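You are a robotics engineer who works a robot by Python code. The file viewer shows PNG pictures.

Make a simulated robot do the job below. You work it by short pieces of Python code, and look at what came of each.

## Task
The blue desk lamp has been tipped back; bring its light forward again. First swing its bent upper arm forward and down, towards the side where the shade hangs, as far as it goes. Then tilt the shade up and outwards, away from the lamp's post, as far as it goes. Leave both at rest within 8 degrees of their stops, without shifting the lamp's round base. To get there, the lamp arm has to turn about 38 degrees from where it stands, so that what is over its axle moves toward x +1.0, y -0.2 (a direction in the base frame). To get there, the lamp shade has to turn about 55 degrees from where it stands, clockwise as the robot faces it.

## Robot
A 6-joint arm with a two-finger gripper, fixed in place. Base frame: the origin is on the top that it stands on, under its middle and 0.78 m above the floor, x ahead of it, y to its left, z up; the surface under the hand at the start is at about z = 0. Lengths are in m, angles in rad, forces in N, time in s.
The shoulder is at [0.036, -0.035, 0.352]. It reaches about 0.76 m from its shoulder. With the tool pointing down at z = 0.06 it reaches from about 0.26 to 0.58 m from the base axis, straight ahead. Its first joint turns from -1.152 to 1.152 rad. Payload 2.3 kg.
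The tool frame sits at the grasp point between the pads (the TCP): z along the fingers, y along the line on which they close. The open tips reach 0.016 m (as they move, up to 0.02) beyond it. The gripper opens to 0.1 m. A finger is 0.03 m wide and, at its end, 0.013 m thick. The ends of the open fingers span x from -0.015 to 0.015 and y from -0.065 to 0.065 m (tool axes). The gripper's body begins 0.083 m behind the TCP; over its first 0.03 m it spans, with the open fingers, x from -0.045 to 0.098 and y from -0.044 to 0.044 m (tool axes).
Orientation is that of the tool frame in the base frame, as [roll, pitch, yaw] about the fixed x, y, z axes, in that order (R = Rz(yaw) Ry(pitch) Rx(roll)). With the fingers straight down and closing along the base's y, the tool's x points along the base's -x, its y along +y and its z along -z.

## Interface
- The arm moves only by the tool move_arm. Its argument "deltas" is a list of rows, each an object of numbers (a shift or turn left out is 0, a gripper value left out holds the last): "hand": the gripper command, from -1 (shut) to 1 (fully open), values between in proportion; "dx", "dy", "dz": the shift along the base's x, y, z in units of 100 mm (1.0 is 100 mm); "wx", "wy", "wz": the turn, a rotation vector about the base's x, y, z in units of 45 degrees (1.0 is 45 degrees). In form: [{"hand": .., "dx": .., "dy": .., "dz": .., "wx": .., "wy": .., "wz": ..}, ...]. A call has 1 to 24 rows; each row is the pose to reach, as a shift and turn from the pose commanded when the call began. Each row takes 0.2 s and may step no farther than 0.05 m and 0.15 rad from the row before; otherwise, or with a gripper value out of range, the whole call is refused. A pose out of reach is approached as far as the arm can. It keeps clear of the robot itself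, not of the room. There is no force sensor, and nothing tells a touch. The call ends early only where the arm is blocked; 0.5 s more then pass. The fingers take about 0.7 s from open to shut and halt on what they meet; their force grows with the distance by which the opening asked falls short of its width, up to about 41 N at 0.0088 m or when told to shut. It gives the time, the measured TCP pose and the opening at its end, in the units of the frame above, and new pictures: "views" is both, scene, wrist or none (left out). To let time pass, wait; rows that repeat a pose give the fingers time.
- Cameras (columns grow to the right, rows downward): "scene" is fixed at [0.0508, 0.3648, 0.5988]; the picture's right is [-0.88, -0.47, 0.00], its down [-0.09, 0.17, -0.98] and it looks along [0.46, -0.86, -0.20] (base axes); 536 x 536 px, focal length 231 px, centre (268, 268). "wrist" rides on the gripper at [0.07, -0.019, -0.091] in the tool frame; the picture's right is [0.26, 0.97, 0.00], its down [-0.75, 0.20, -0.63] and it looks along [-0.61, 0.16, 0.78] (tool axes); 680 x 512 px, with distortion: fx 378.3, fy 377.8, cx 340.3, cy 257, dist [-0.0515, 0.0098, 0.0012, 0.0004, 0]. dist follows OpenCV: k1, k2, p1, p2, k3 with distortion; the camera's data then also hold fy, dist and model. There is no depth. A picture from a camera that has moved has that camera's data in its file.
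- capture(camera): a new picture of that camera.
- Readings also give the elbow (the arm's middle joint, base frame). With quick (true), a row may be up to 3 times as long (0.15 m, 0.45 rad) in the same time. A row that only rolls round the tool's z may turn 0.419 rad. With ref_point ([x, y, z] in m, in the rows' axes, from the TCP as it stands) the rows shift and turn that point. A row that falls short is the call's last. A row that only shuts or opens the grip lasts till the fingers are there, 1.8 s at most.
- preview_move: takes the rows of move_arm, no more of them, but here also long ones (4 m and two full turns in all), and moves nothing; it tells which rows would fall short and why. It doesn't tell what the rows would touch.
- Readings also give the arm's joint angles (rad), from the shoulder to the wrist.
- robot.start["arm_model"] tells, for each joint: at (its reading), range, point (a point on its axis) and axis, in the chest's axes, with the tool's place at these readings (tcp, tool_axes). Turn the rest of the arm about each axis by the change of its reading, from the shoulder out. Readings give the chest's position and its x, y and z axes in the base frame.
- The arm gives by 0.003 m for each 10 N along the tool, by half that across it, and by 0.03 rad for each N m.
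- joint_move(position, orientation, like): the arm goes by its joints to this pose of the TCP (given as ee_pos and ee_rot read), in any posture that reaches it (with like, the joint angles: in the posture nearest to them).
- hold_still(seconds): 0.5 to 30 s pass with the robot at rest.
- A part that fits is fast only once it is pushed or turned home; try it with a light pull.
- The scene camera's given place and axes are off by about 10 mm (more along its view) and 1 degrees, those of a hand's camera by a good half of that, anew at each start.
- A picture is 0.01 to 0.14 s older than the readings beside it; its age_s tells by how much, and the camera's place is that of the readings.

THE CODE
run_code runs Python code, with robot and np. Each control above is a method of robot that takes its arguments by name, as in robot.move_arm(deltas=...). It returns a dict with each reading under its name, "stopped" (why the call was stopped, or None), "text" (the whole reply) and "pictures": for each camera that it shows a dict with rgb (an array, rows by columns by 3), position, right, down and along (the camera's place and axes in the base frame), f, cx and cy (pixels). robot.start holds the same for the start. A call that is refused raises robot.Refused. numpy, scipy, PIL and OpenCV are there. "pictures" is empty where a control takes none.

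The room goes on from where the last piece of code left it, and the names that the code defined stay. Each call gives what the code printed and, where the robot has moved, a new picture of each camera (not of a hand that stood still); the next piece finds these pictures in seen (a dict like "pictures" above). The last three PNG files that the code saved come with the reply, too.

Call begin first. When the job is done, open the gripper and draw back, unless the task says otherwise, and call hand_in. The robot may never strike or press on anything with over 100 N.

Request:
begin()

```text
The code runs in /workdir/runs/start0.
t: 0.0
ee_pos: [0.1945, -0.1894, 0.5372]
ee_rot: [-3.14, 0.002, -3.14]
gripper_width: 0.1002
joint angles: [0.775, -0.094, 0.0, 1.349, 0.0, 1.883, -0.775]
elbow: [0.0356, -0.0347, 0.6523]
chest position: [0.0003, 0.0003, 0.3514]
chest axes: [[1.0, 0.0, 0.0], [0.0, 1.0, 0.0], [0.0, 0.0, 1.0]]
at 0 s; pictures: scene, wrist
```

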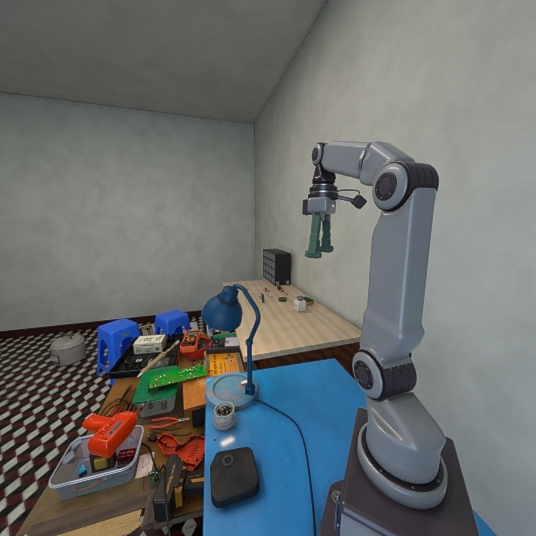

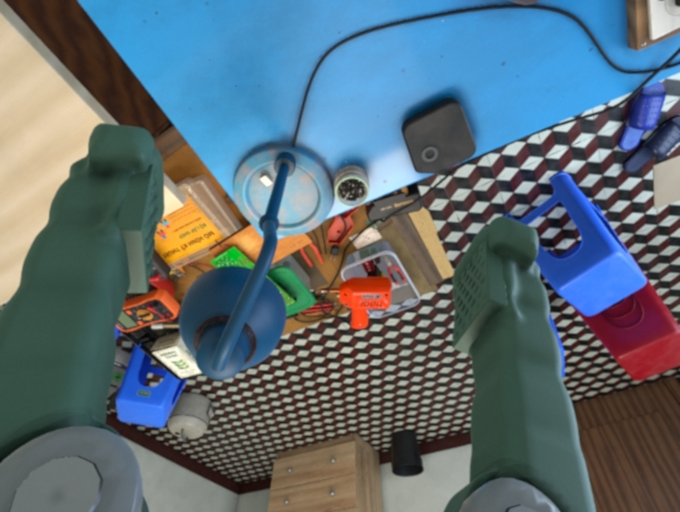

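```python
import pprint
s=robot.start
for k,v in s.items():
    if k!='pictures': print(k, ':', v)
for c,p in s['pictures'].items():
    print(c,{k:v for k,v in p.items() if k!='rgb'})
from PIL import Image
im=Image.fromarray(s['pictures']['scene']['rgb']).crop((170,260,310,440)).resize((980,1260),Image.LANCZOS); im.save('a.png')
im=Image.fromarray(s['pictures']['wrist']['rgb']).crop((150,120,400,400)).resize((1000,1120),Image.LANCZOS); im.save('b.png')
```

```text
stopped : None
text : t: 0.0
ee_pos: [0.1945, -0.1894, 0.5372]
ee_rot: [-3.14, 0.002, -3.14]
gripper_width: 0.1002
joint angles: [0.775, -0.094, 0.0, 1.349, 0.0, 1.883, -0.775]
elbow: [0.0356, -0.0347, 0.6523]
chest position: [0.0003, 0.0003, 0.3514]
chest axes: [[1.0, 0.0, 0.0], [0.0, 1.0, 0.0], [0.0, 0.0, 1.0]]
t : 0.0
ee_pos : [0.1945, -0.1894, 0.5372]
ee_rot : [-3.14, 0.002, -3.14]
gripper_width : 0.1002
joint angles : [0.775, -0.094, 0.0, 1.349, 0.0, 1.883, -0.775]
elbow : [0.0356, -0.0347, 0.6523]
chest position : [0.0003, 0.0003, 0.3514]
chest axes : [[1.0, 0.0, 0.0], [0.0, 1.0, 0.0], [0.0, 0.0, 1.0]]
arm_model : {'at': [0.7744, -0.09355, 0.0, 1.34966, -0.00035, 1.88391, -0.77545], 'range': [[-1.11701, 1.11701], [-1.46608, 2.05949], [0.0, 0.0], [0.03491, 2.56563], [-2.86234, 2.86234], [-2.00713, 2.00713], [-3.00197, 3.00197]], 'point': [[0.0, 0.0, -0.112], [0.0357, -0.035, 0.0], [0.0298, -0.0291, 0.0887], [0.0344, -0.0337, 0.2982], [0.0815, -0.0798, 0.347], [0.1939, -0.1896, 0.3981], [0.1939, -0.1897, 0.3351]], 'axis': [[0.0, 0.0, -1.0], [0.6993, 0.7148, 0.0], [0.0, 0.0, 0.0], [0.6993, 0.7148, 0.0], [0.6797, -0.665, 0.3095], [0.6994, 0.7148, -0.0003], [0.001, -0.0013, -1.0]], 'slides': [False, False, False, False, False, False, False], 'tcp': [0.1941, -0.1899, 0.1851], 'tool_axes': [[-1.0, -0.001, -0.001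], [-0.001, 1.0, -0.0013], [0.001, -0.0013, -1.0]]}
scene {'position': array([0.0508, 0.3648, 0.5988]), 'right': array([-0.8823, -0.4707,  0.    ]), 'down': array([-0.093 ,  0.1743, -0.9803]), 'along': array([ 0.4614, -0.8649, -0.1976]), 'f': 230.7, 'cx': 268.0, 'cy': 268.0, 'age_s': 0.035}
wrist {'position': array([ 0.1235, -0.2093,  0.6279]), 'right': array([-0.2595,  0.9657, -0.0019]), 'down': array([0.7491, 0.2025, 0.6307]), 'along': array([ 0.6095,  0.1622, -0.7761]), 'f': 378.3, 'cx': 340.3, 'cy': 257.0, 'fy': 377.8, 'dist': array([-0.0515,  0.0098,  0.0012,  0.0004,  0.    ]), 'model': 'radial', 'age_s': 0.028}
at 0 s; pictures: a.png, b.png
```

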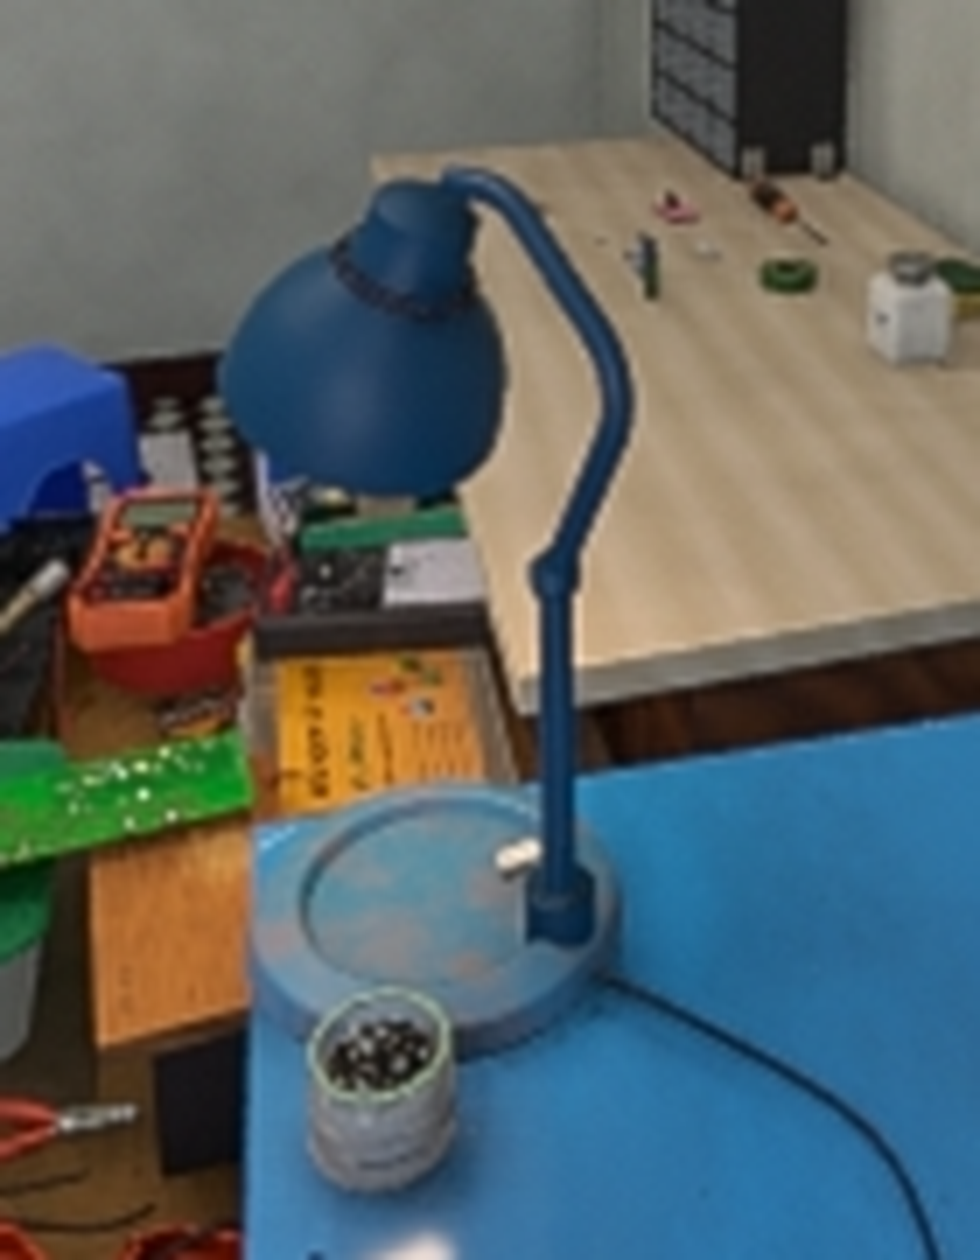

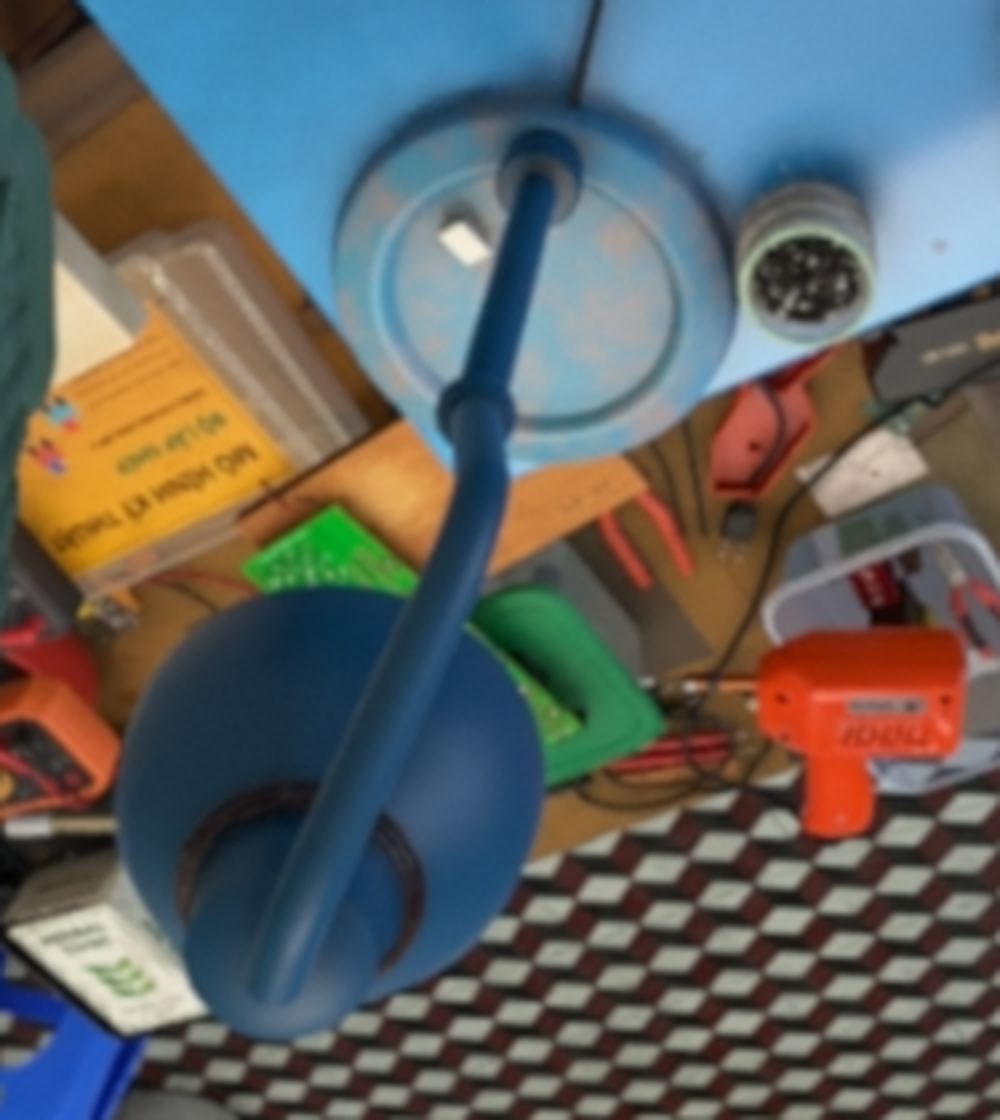

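```python
import cv2
from scipy.spatial.transform import Rotation as Rot
def ray(p,u,v):
    if 'dist' in p:
        K=np.array([[p['f'],0,p['cx']],[0,p['fy'],p['cy']],[0,0,1]])
        x,y=cv2.undistortPoints(np.array([[[u,v]]],float),K,np.array(p['dist']))[0,0]
    else:
        x,y=(u-p['cx'])/p['f'],(v-p['cy'])/p['f']
    d=np.array(p['along'])+x*np.array(p['right'])+y*np.array(p['down'])
    return np.array(p['position']),d/np.linalg.norm(d)
def proj(p,X):
    X=np.atleast_2d(X)-np.array(p['position'])
    c=np.stack([X@p['right'],X@p['down'],X@p['along']],1)
    if 'dist' in p:
        K=np.array([[p['f'],0,p['cx']],[0,p['fy'],p['cy']],[0,0,1]])
        return cv2.projectPoints(c,np.zeros(3),np.zeros(3),K,np.array(p['dist']))[0][:,0]
    return np.stack([p['cx']+p['f']*c[:,0]/c[:,2],p['cy']+p['f']*c[:,1]/c[:,2]],1)
def tri(obs):
    A=np.zeros((3,3));b=np.zeros(3);rs=[]
    for p,u,v in obs:
        o,d=ray(p,u,v);M=np.eye(3)-np.outer(d,d);A+=M;b+=M@o;rs.append((o,M))
    X=np.linalg.solve(A,b)
    return X,[round(float(np.linalg.norm(M@(X-o))),4) for o,M in rs]
def onz(p,u,v,z=0):
    o,d=ray(p,u,v);return o+d*(z-o[2])/d[2]
S0=s['pictures']['scene'];W0=s['pictures']['wrist']
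a=lambda x,y:(170+x/7-.5,260+y/7-.5)
b=lambda x,y:(150+x/4-.5,120+y/4-.5)
for n,pa,pb in [('knuckle',(555,575),(476,410)),('postbase',(560,890),(540,180)),('switch',(518,857),(465,242)),('tip',(450,180),(272,990)),('jar',(382,1045),(808,283)),('basecen',(435,895),(533,295))]:
    print(n,tri([(S0,*a(*pa)),(W0,*b(*pb))]))
```

```text
knuckle (array([ 0.4335259 , -0.22897416,  0.20170715]), [0.0075, 0.0075])
postbase (array([ 0.43037132, -0.22755863,  0.03255787]), [0.0095, 0.0095])
switch (array([ 0.47632164, -0.25598838,  0.01547769]), [0.0083, 0.0083])
tip (array([ 0.50767756, -0.24852339,  0.38385583]), [0.0033, 0.0033])
jar (array([ 0.44424036, -0.10435092,  0.03824408]), [0.0082, 0.0082])
basecen (array([ 0.50317338, -0.22146592,  0.00567535]), [0.01, 0.01])
at 0 s; pictures: none, as the robot has not moved
```

```python
def Rof(rpy): return Rot.from_euler('xyz',rpy)
cmd={'p':np.array(s['ee_pos']),'R':Rof(s['ee_rot'])}
last=s
def mkrows(poses,hand=None):
    rows=[]
    for p,R in poses:
        d=(np.array(p)-cmd['p'])/0.1; w=(R*cmd['R'].inv()).as_rotvec()/(np.pi/4)
        r=dict(dx=float(d[0]),dy=float(d[1]),dz=float(d[2]),wx=float(w[0]),wy=float(w[1]),wz=float(w[2]))
        if hand is not None: r['hand']=float(hand)
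        rows.append(r)
    return rows
def interp(p,R,step=0.035,astep=0.12,p0=None,R0=None):
    p0=cmd['p'] if p0 is None else p0; R0=cmd['R'] if R0 is None else R0
    w=(R*R0.inv()).as_rotvec(); d=np.array(p)-p0
    n=max(1,int(np.ceil(np.linalg.norm(d)/step)),int(np.ceil(np.linalg.norm(w)/astep)))
    return [(p0+d*(i/n),Rot.from_rotvec(w*i/n)*R0) for i in range(1,n+1)]
def run(poses,hand=None,views='none'):
    global last
    for i in range(0,len(poses),24):
        ch=poses[i:i+24]
        kw={} if (views=='none' or i+24<len(poses)) else {'views':views}
        r=robot.move_arm(deltas=mkrows(ch,hand),**kw)
        last=r
        cmd['p'],cmd['R']=np.array(ch[-1][0]),ch[-1][1]
        ep=np.array(r['ee_pos'])-cmd['p']; er=(Rof(r['ee_rot'])*cmd['R'].inv()).as_rotvec()
        if r['stopped'] or np.linalg.norm(ep)>0.01:
            print('STOP',r['text']); cmd['p']=np.array(r['ee_pos']);cmd['R']=Rof(r['ee_rot']); break
    print('t',r['t'],'pos',r['ee_pos'],'err',ep.round(4),er.round(3),'w',r['gripper_width'],'q',r['joint angles'])
    return r
def goto(p,R=None,hand=None,views='none',**k):
    return run(interp(p,cmd['R'] if R is None else R,**k),hand,views)
def prev(poses):
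    r=robot.preview_move(deltas=mkrows(poses)); print(r['text'])
def toolR(z,x):
    z=np.array(z,float);z/=np.linalg.norm(z);x=np.array(x,float);x-=z*(x@z);x/=np.linalg.norm(x)
    return Rot.from_matrix(np.stack([x,np.cross(z,x),z],1))
camT=np.array([0.07,-0.019,-0.091])
CR=np.stack([cmd['R'].inv().apply(W0[k]) for k in('right','down','along')],1)
def campose(c,target,up=(0,0,1),flip=False):
    al=np.array(target,float)-c;al/=np.linalg.norm(al)
    dn=-np.array(up,float);dn-=al*(dn@al);dn/=np.linalg.norm(dn)
    if flip: dn=-dn
    rt=np.cross(dn,al)
    R=Rot.from_matrix(np.stack([rt,dn,al],1)@np.linalg.inv(CR))
    return np.array(c)-R.apply(camT),R
p1,R1=campose(np.array([0.50,0.10,0.42]),[0.48,-0.24,0.22],flip=True)
print(p1,R1.as_matrix().round(2))
prev([(np.array([0.3,-0.05,0.5]),cmd['R']),(p1,R1)])
```

```text
[4.94422384e-01 2.81563275e-04 3.60274599e-01] [[ 0.31  0.95 -0.02]
 [ 0.89 -0.3  -0.35]
 [-0.34  0.09 -0.94]]
every row is in reach
at 0 s; pictures: scene, wrist
```

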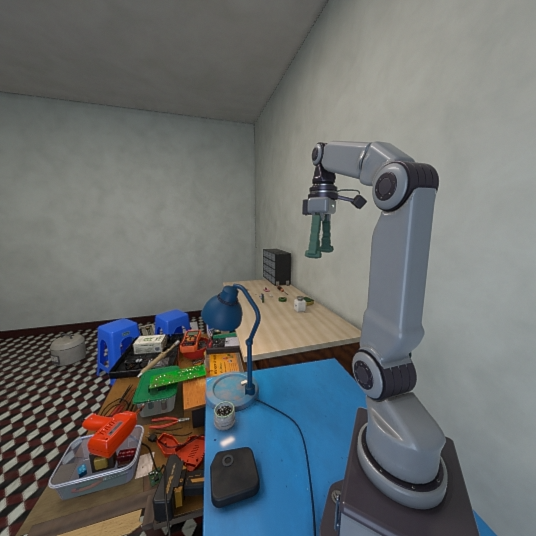

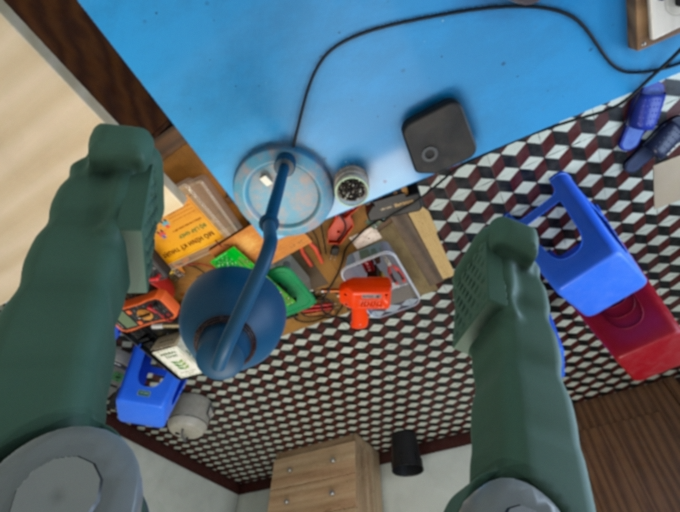

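```python
goto([0.32,-0.03,0.5])
p1,R1=campose(np.array([0.54,0.12,0.42]),[0.49,-0.24,0.22],flip=True)
r=goto(p1,R1,views='both')
V={'S0':S0,'W0':W0}
V['W1']=r['pictures']['wrist']
def show(p,name,box=None,sc=2,rot=False):
    im=Image.fromarray(p['rgb'])
    if box: im=im.crop(box)
    im=im.resize((im.width*sc,im.height*sc),Image.LANCZOS)
    if rot: im=im.rotate(180)
    im.save(name)
show(V['W1'],'a.png')
```

```text
t 1.7 pos [0.3204, -0.0275, 0.4998] err [ 0.0004  0.0025 -0.0002] [-0.002  0.004 -0.002] w 0.1002 q [0.084, 0.033, 0.0, 1.374, -0.005, 1.737, -0.086]
t 5.6 pos [0.5256, 0.0204, 0.3629] err [-0.0007  0.001  -0.0002] [-0.003 -0.001 -0.002] w 0.1002 q [-0.185, 0.967, 0.0, 0.457, -0.382, 1.829, 2.08]
at 6 s; pictures: scene, wrist, a.png
```

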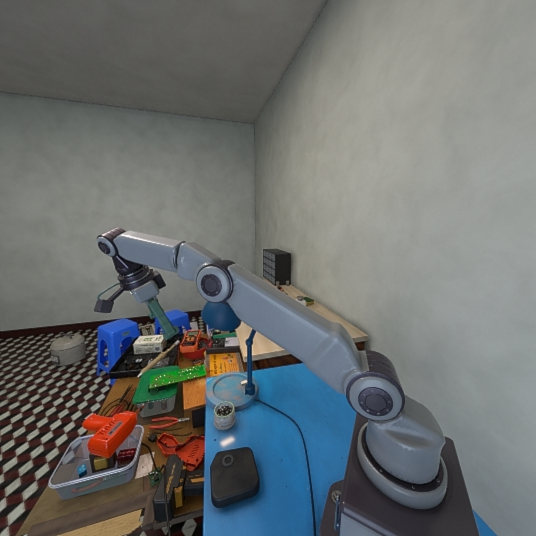

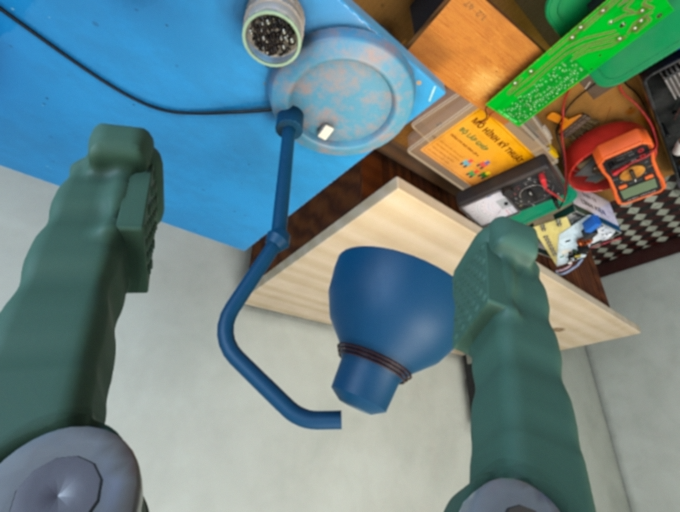

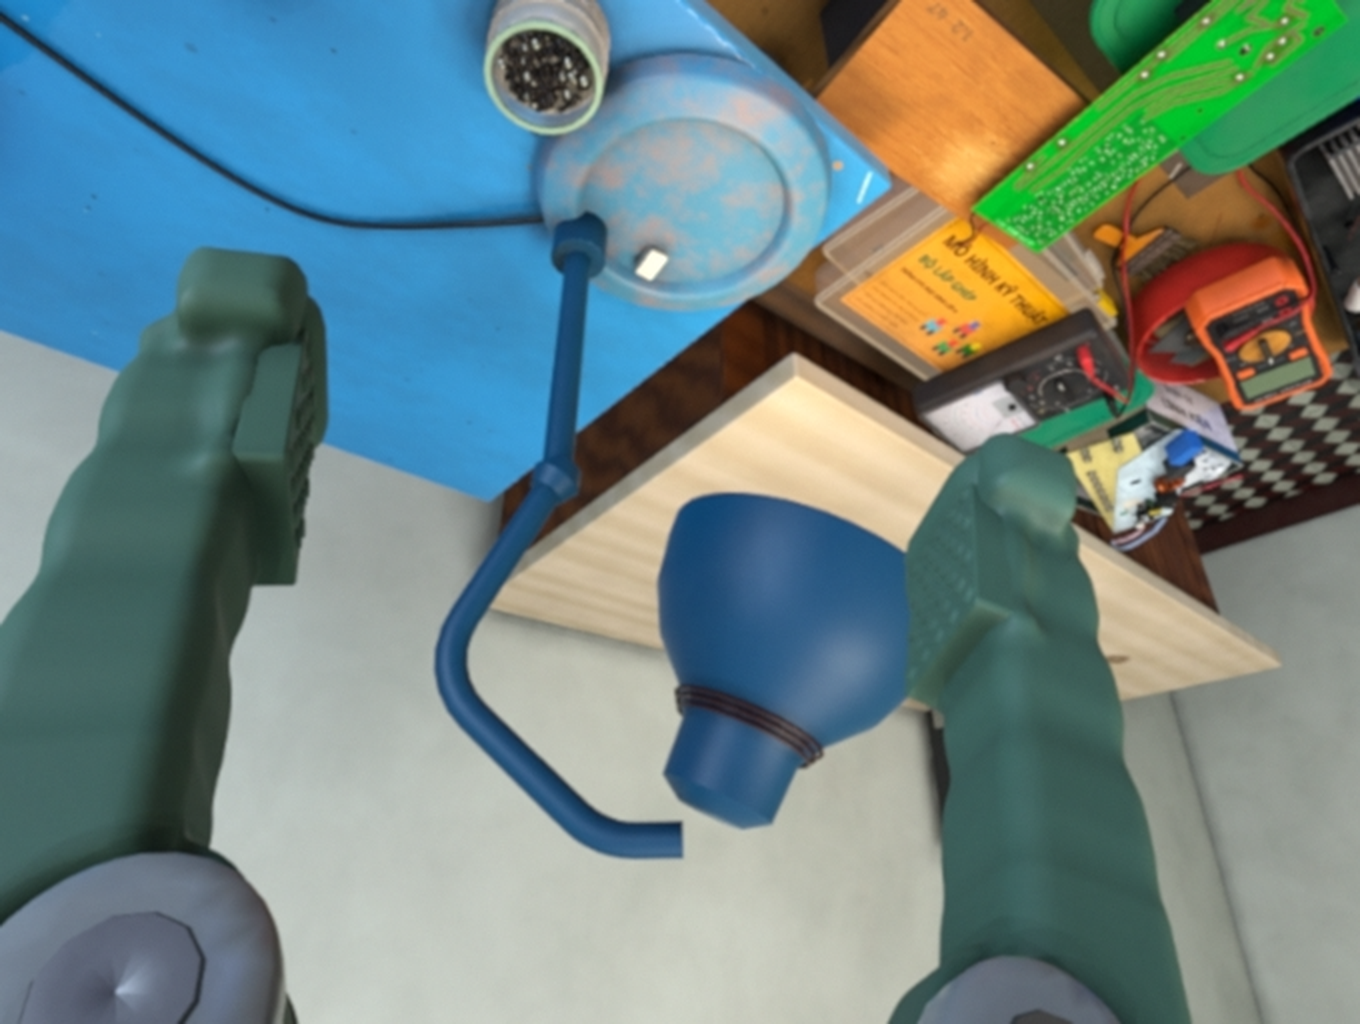

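```python
p,R=campose(np.array([0.55,0.06,0.33]),[0.54,-0.25,0.24],flip=True); print(p)
prev([(p,R)])
r=goto(p,R,views='wrist');V['W2']=r['pictures']['wrist'];show(V['W2'],'a.png')
p,R=campose(np.array([0.33,0.02,0.36]),[0.52,-0.25,0.24],flip=True); print(p)
prev([(p,R)])
r=goto(p,R,views='wrist');V['W3']=r['pictures']['wrist'];show(V['W3'],'b.png')
```

```text
[ 0.54669271 -0.05144859  0.29667924]
every row is in reach
t 6.7 pos [0.5439, -0.0532, 0.2966] err [-0.0028 -0.0018 -0.0001] [0.002 0.003 0.001] w 0.1002 q [-0.124, 0.976, 0.0, 0.808, -0.599, 1.484, 2.075]
[ 0.39299196 -0.06901502  0.31937563]
every row is in reach
t 8.5 pos [0.3922, -0.0702, 0.3201] err [-0.0008 -0.0012  0.0007] [ 0.001 -0.003  0.002] w 0.1002 q [-0.058, 0.175, 0.0, 2.101, -0.745, 0.698, 1.815]
at 8 s; pictures: scene, wrist, a.png, b.png
```

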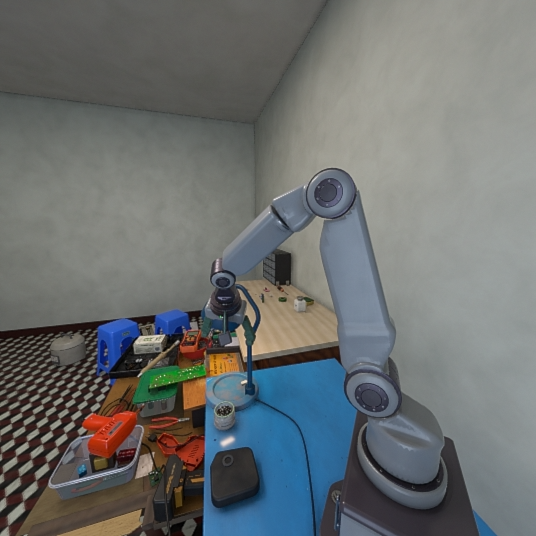

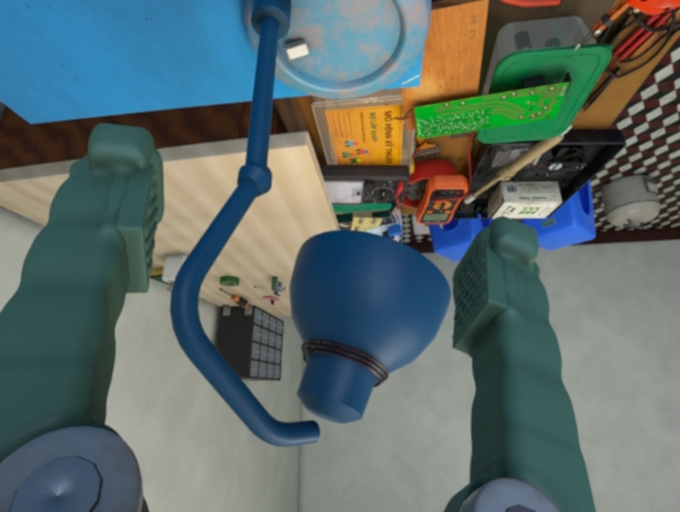

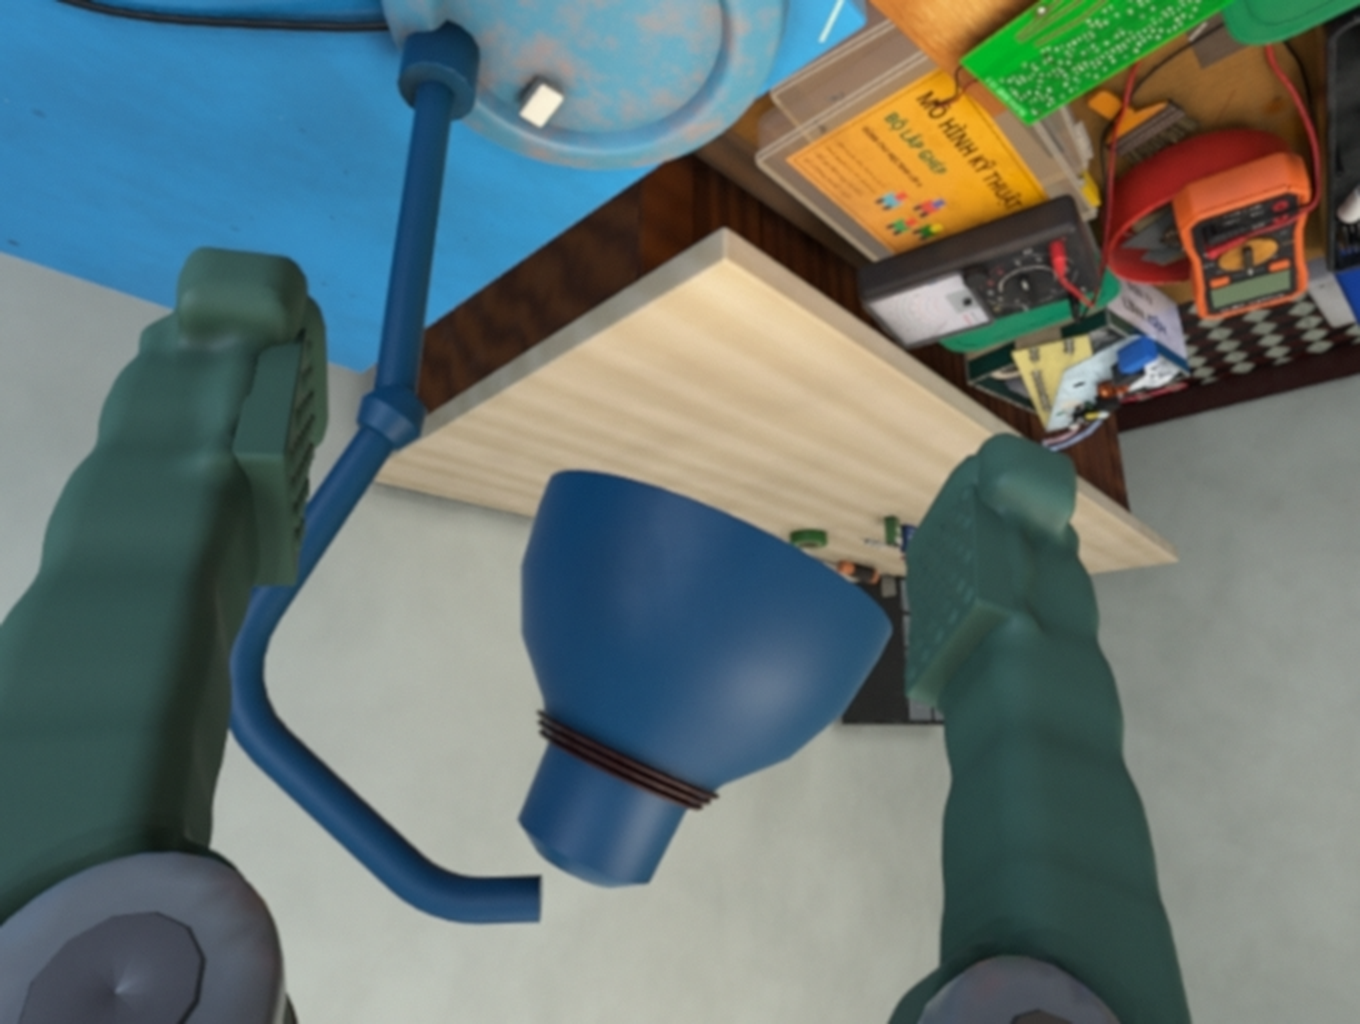

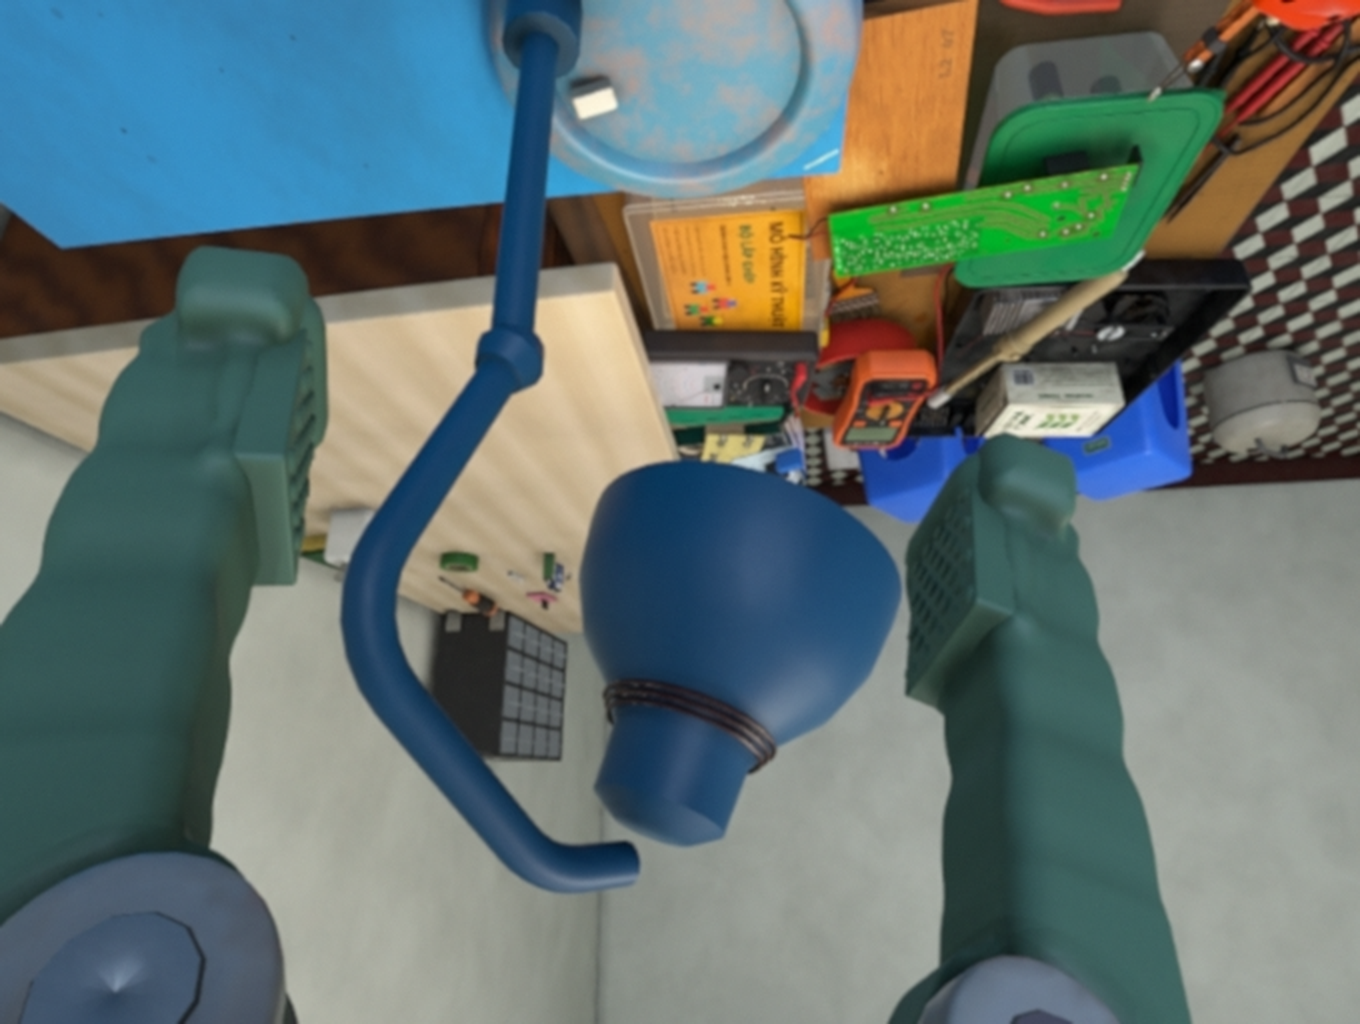

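```python
h=lambda x,y:(x/2-.25,y/2-.25)
b=lambda x,y:(150+x/4-.375,120+y/4-.375)
OBS={'knuckle':{'W0':b(476,408),'W1':h(556,480),'W2':h(392,416),'W3':h(510,358)},
'tip':{'W0':b(272,990),'W1':h(682,840),'W2':h(540,899),'W3':h(632,863)},
'switch':{'W0':b(465,242),'W1':h(652,264),'W2':h(541,105),'W3':h(595,103)},
'collar':{'W0':b(540,184),'W1':h(578,256),'W2':h(436,92),'W3':h(541,42)},
'tcorner':{'W1':h(890,185),'W2':h(864,22),'W3':h(839,171)},
'wcorner':{'W1':h(797,377),'W2':h(726,258),'W3':h(613,290)},
'tcorner2':{'W1':h(490,500),'W2':h(362,373),'W3':h(62,247)},
}
P={}
for n,o in OBS.items():
    P[n],e=tri([(V[k],*uv) for k,uv in o.items()]);print(n,P[n].round(4),e)
for k in V: print(k,V[k]['position'],V[k]['age_s'])
```

```text
knuckle [ 0.4209 -0.2276  0.2034] [0.0026, 0.0021, 0.0018, 0.0018]
tip [ 0.4896 -0.245   0.3886] [0.0034, 0.0026, 0.0017, 0.0029]
switch [ 0.4661 -0.2548  0.0138] [0.0027, 0.0023, 0.0017, 0.0013]
collar [ 0.4213 -0.2263  0.0305] [0.0026, 0.0029, 0.0016, 0.0011]
tcorner [ 0.6298 -0.2282 -0.0097] [0.001, 0.0002, 0.0008]
wcorner [ 0.5653 -0.402   0.0058] [0.0002, 0.0002, 0.0001]
tcorner2 [ 0.2098 -0.6072 -0.0144] [0.0022, 0.0004, 0.0018]
S0 [0.0508 0.3648 0.5988] 0.035
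W0 [ 0.1235 -0.2093  0.6279] 0.028
W1 [0.5392 0.1193 0.4201] 0.033
W2 [0.5487 0.0572 0.3292] 0.034
W3 [0.3292 0.0177 0.361 ] 0.049
at 8 s; pictures: none, as the robot has not moved
```

```python
def grab(name):
    robot.hold_still(seconds=0.5)
    r=robot.capture(camera='wrist'); V[name]=r['pictures']['wrist']; return r
p,R=campose(np.array([0.27,-0.05,0.45]),[0.48,-0.24,0.17],flip=True); print(p)
goto(p,R);grab('W4')
p,R=campose(np.array([0.22,-0.20,0.48]),[0.48,-0.24,0.17],flip=True); print(p)
goto(p,R);grab('W5')
p,R=campose(np.array([0.25,-0.38,0.50]),[0.48,-0.24,0.19],flip=True); print(p)
prev([(p,R)])
show(V['W4'],'a.png');show(V['W5'],'b.png')
```

```text
[ 0.33106983 -0.10486571  0.36752437]
t 9.9 pos [0.3307, -0.1039, 0.369] err [-0.0004  0.001   0.0015] [ 0.    -0.001  0.001] w 0.1002 q [0.278, 0.047, 0.0, 1.908, -0.054, 1.084, 0.738]
[ 0.29375903 -0.21105648  0.39067274]
t 11.8 pos [0.2915, -0.2121, 0.3924] err [-0.0023 -0.001   0.0017] [ 0.003 -0.005  0.   ] w 0.1002 q [0.637, 0.133, 0.0, 1.698, 0.016, 1.29, -0.227]
[ 0.31443289 -0.3404432   0.41153723]
every row is in reach
at 12 s; pictures: scene, wrist, a.png, b.png
```

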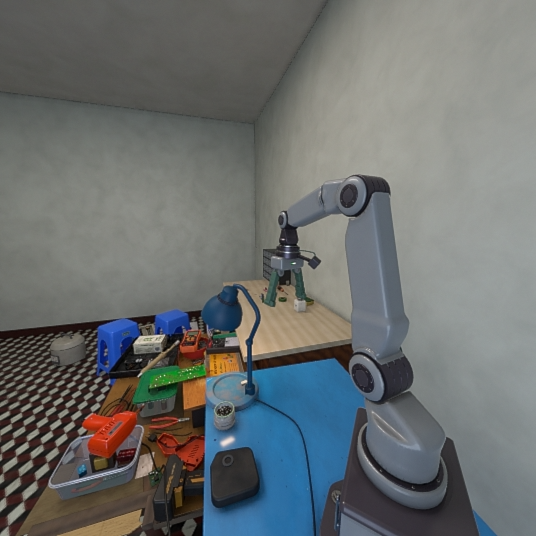

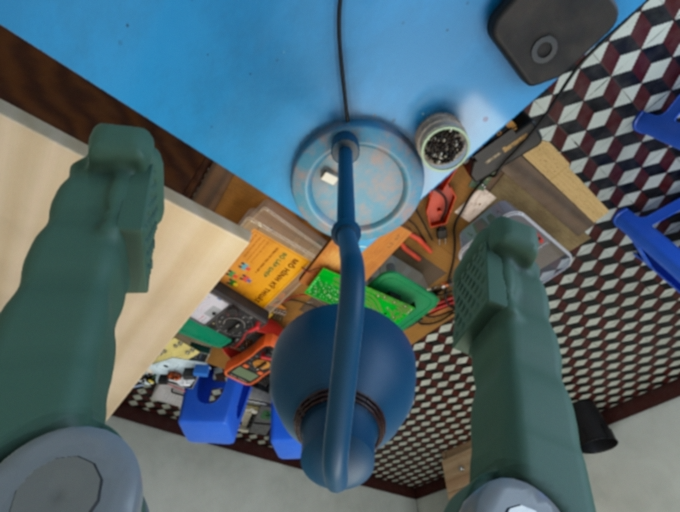

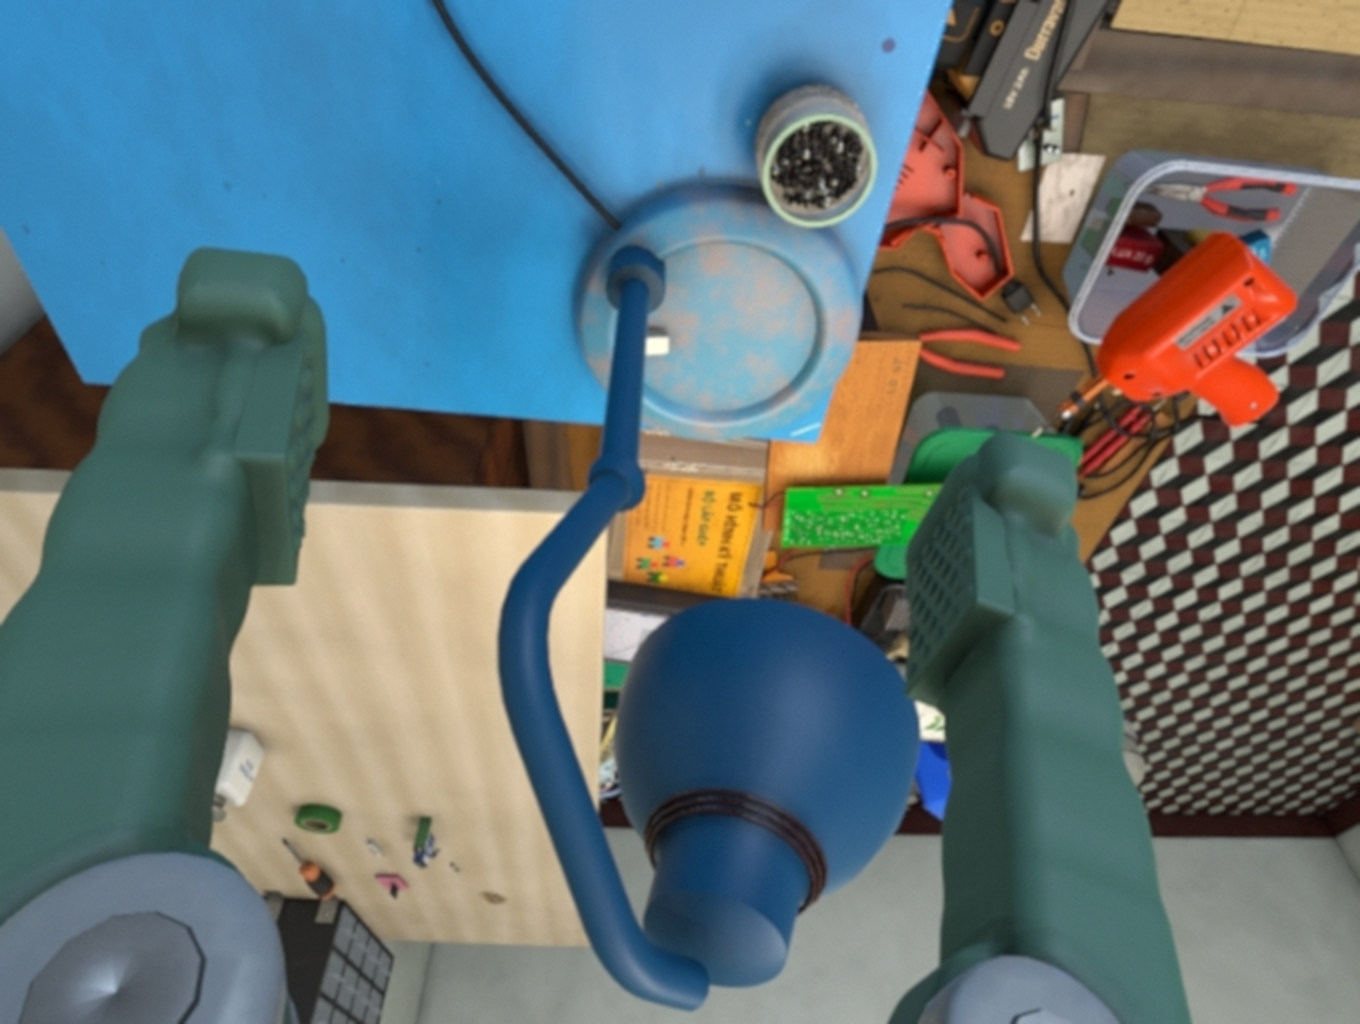

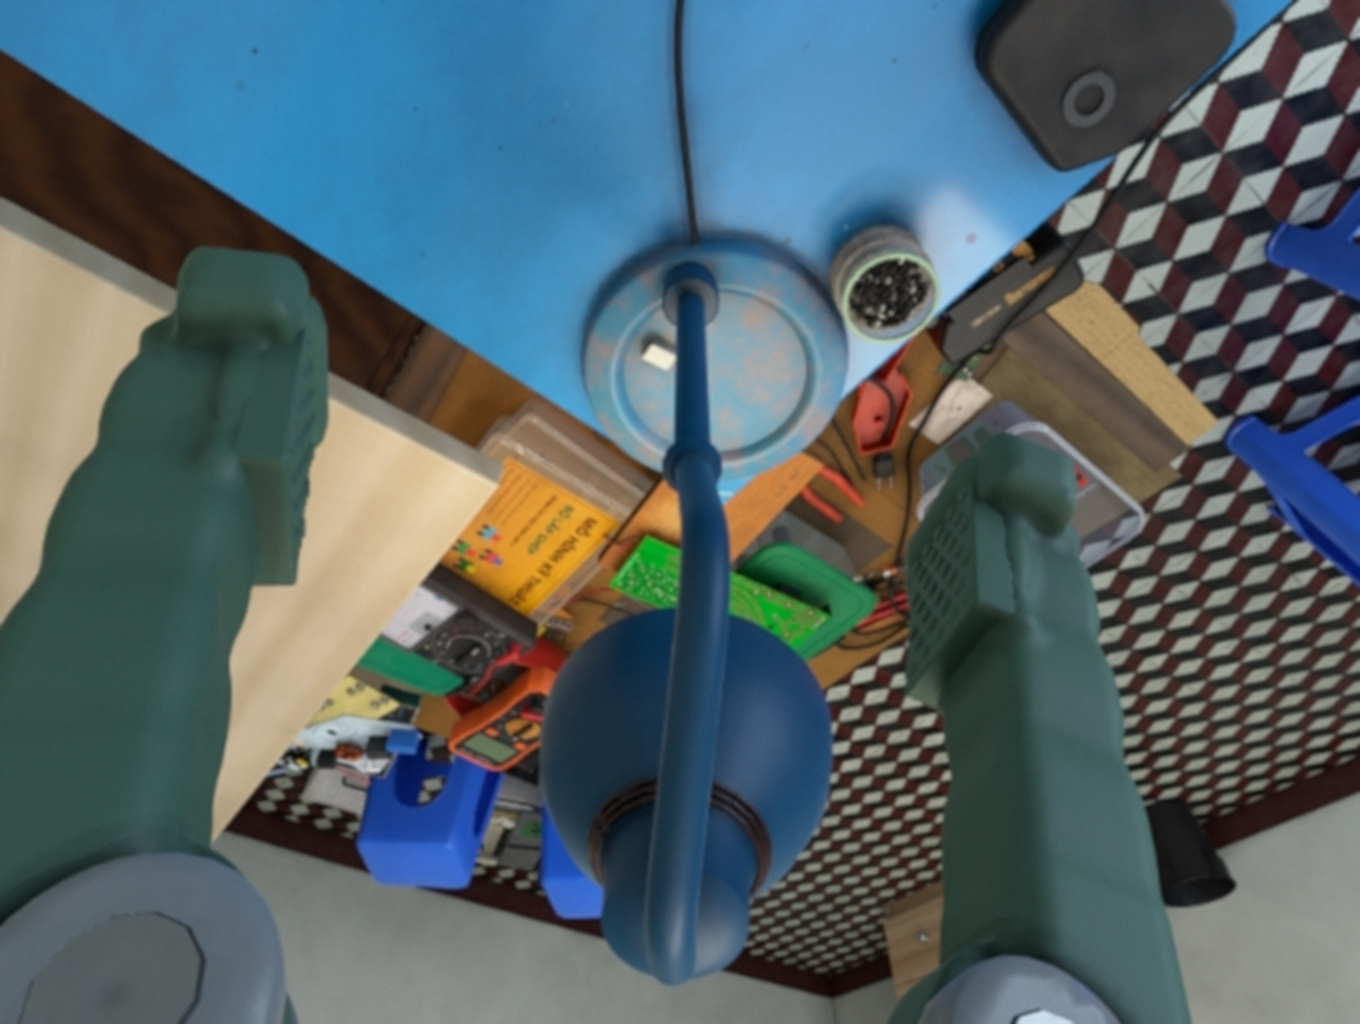

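```python
goto(p,R);grab('W6');show(V['W6'],'a.png')
from scipy.optimize import least_squares
mask=np.full((512,680),255,np.uint8)
cv2.fillPoly(mask,[np.array([[0,300],[80,120],[168,118],[168,290],[125,340],[150,512],[0,512]]),np.array([[448,260],[490,212],[545,215],[600,512],[440,512],[465,460],[448,350]])],0)
sift=cv2.SIFT_create(contrastThreshold=0.02)
F={}
def feats(k):
    g=cv2.cvtColor(V[k]['rgb'],cv2.COLOR_RGB2GRAY);kp,d=sift.detectAndCompute(g,mask);F[k]=(np.array([q.pt for q in kp]),d)
Kw=np.array([[378.3,0,340.3],[0,377.8,257],[0,0,1]]);Dw=W0['dist']
def nrm(uv): 
    x=cv2.undistortPoints(np.array(uv,float).reshape(-1,1,2),Kw,Dw)[:,0];return np.c_[x,np.ones(len(x))]
def Rc(p): return np.stack([p['right'],p['down'],p['along']],1)
def epi(pa,pb,xa,xb,th=np.zeros(6),da=np.zeros(6),db=np.zeros(6)):
    Ra=Rc(pa)@Rot.from_rotvec(th[:3]+da[:3]).as_matrix();Rb=Rc(pb)@Rot.from_rotvec(th[:3]+db[:3]).as_matrix()
    oa=pa['position']+Rc(pa)@(th[3:]+da[3:]);ob=pb['position']+Rc(pb)@(th[3:]+db[3:])
    t=ob-oa;tx=np.array([[0,-t[2],t[1]],[t[2],0,-t[0]],[-t[1],t[0],0]]);E=Rb.T@tx@Ra
    Ea=xa@E.T;Eb=xb@E
    return 378*np.sum(xb*Ea,1)/np.sqrt(Ea[:,0]**2+Ea[:,1]**2+Eb[:,0]**2+Eb[:,1]**2)
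Ws=[k for k in V if k[0]=='W']
for k in Ws: feats(k)
M=[]
bf=cv2.BFMatcher()
for i,ka in enumerate(Ws):
    for kb in Ws[i+1:]:
        m=[x for x,y in bf.knnMatch(F[ka][1],F[kb][1],k=2) if x.distance<0.7*y.distance]
        if len(m)<5: continue
        xa=nrm(F[ka][0][[x.queryIdx for x in m]]);xb=nrm(F[kb][0][[x.trainIdx for x in m]])
        e=epi(V[ka],V[kb],xa,xb);ok=abs(e)<8
        print(ka,kb,len(m),ok.sum(),np.median(e[ok]).round(2) if ok.any() else None)
        if ok.sum()>5:M.append((ka,kb,xa[ok],xb[ok]))
def res(x):
    th=x[:6];d={k:x[6+6*i:12+6*i] for i,k in enumerate(Ws)}
    r=[epi(V[a_],V[b_],xa,xb,th,d[a_],d[b_])/0.5 for a_,b_,xa,xb in M]
    return np.concatenate(r)
def pri(x):
    return np.r_[x[:3]/0.01,x[3:6]/0.005,(x[6:].reshape(-1,6)/np.array([.002]*3+[.0007]*3)).ravel()]
def rob(r): return np.sign(r)*np.sqrt(np.log1p(r**2/2)*2)
o=least_squares(lambda x:np.r_[rob(res(x)),pri(x)],np.zeros(6+6*len(Ws)),x_scale=0.001)
print(o.x[:6].round(4),np.median(abs(res(o.x)))*.5,np.median(abs(res(o.x*0)))*.5)
print(np.sqrt(np.diag(np.linalg.inv(o.jac.T@o.jac)))[:6].round(4))
print(o.x[6:].reshape(-1,6).round(4))
```

```text
t 13.8 pos [0.3136, -0.3413, 0.4117] err [-0.0008 -0.0009  0.0002] [-0.001  0.002  0.001] w 0.1002 q [0.843, 0.518, 0.0, 1.044, 0.033, 1.573, -1.131]
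W0 W1 12 3 0.26
W0 W2 5 1 -0.78
W0 W3 16 9 -0.97
W0 W4 57 42 -0.27
W0 W5 201 167 -0.09
W0 W6 100 77 1.01
W1 W2 278 264 -0.17
W1 W3 38 30 0.07
W1 W4 24 11 -0.39
W1 W5 17 9 -0.07
W1 W6 14 3 2.24
W2 W3 44 35 -0.3
W2 W4 23 17 -0.56
W2 W5 9 5 -0.37
W2 W6 19 4 -0.95
W3 W4 81 67 -0.45
W3 W5 38 31 -0.6
W3 W6 10 5 -0.96
W4 W5 64 55 -0.07
W4 W6 27 13 0.86
W5 W6 52 42 1.13
[-0.0072 -0.0024 -0.0049  0.0064  0.0024 -0.0013] 0.1743265746127777 0.3951499881174736
[0.0018 0.0032 0.0027 0.0013 0.0021 0.0022]
[[-0.0003  0.0002 -0.     -0.0002  0.     -0.0002]
 [ 0.0006  0.0006  0.0005  0.0001 -0.0002 -0.0002]
 [-0.0001  0.0001 -0.0004 -0.0003 -0.0001  0.0003]
 [-0.0006 -0.0002  0.0001  0.      0.     -0.0002]
 [-0.0002 -0.0003  0.0005 -0.0001 -0.0002  0.0001]
 [ 0.0008  0.0001 -0.0005  0.0003  0.0012  0.0001]
 [-0.0005 -0.0006 -0.0003  0.0003 -0.0008 -0.    ]]
at 14 s; pictures: scene, wrist, a.png
```

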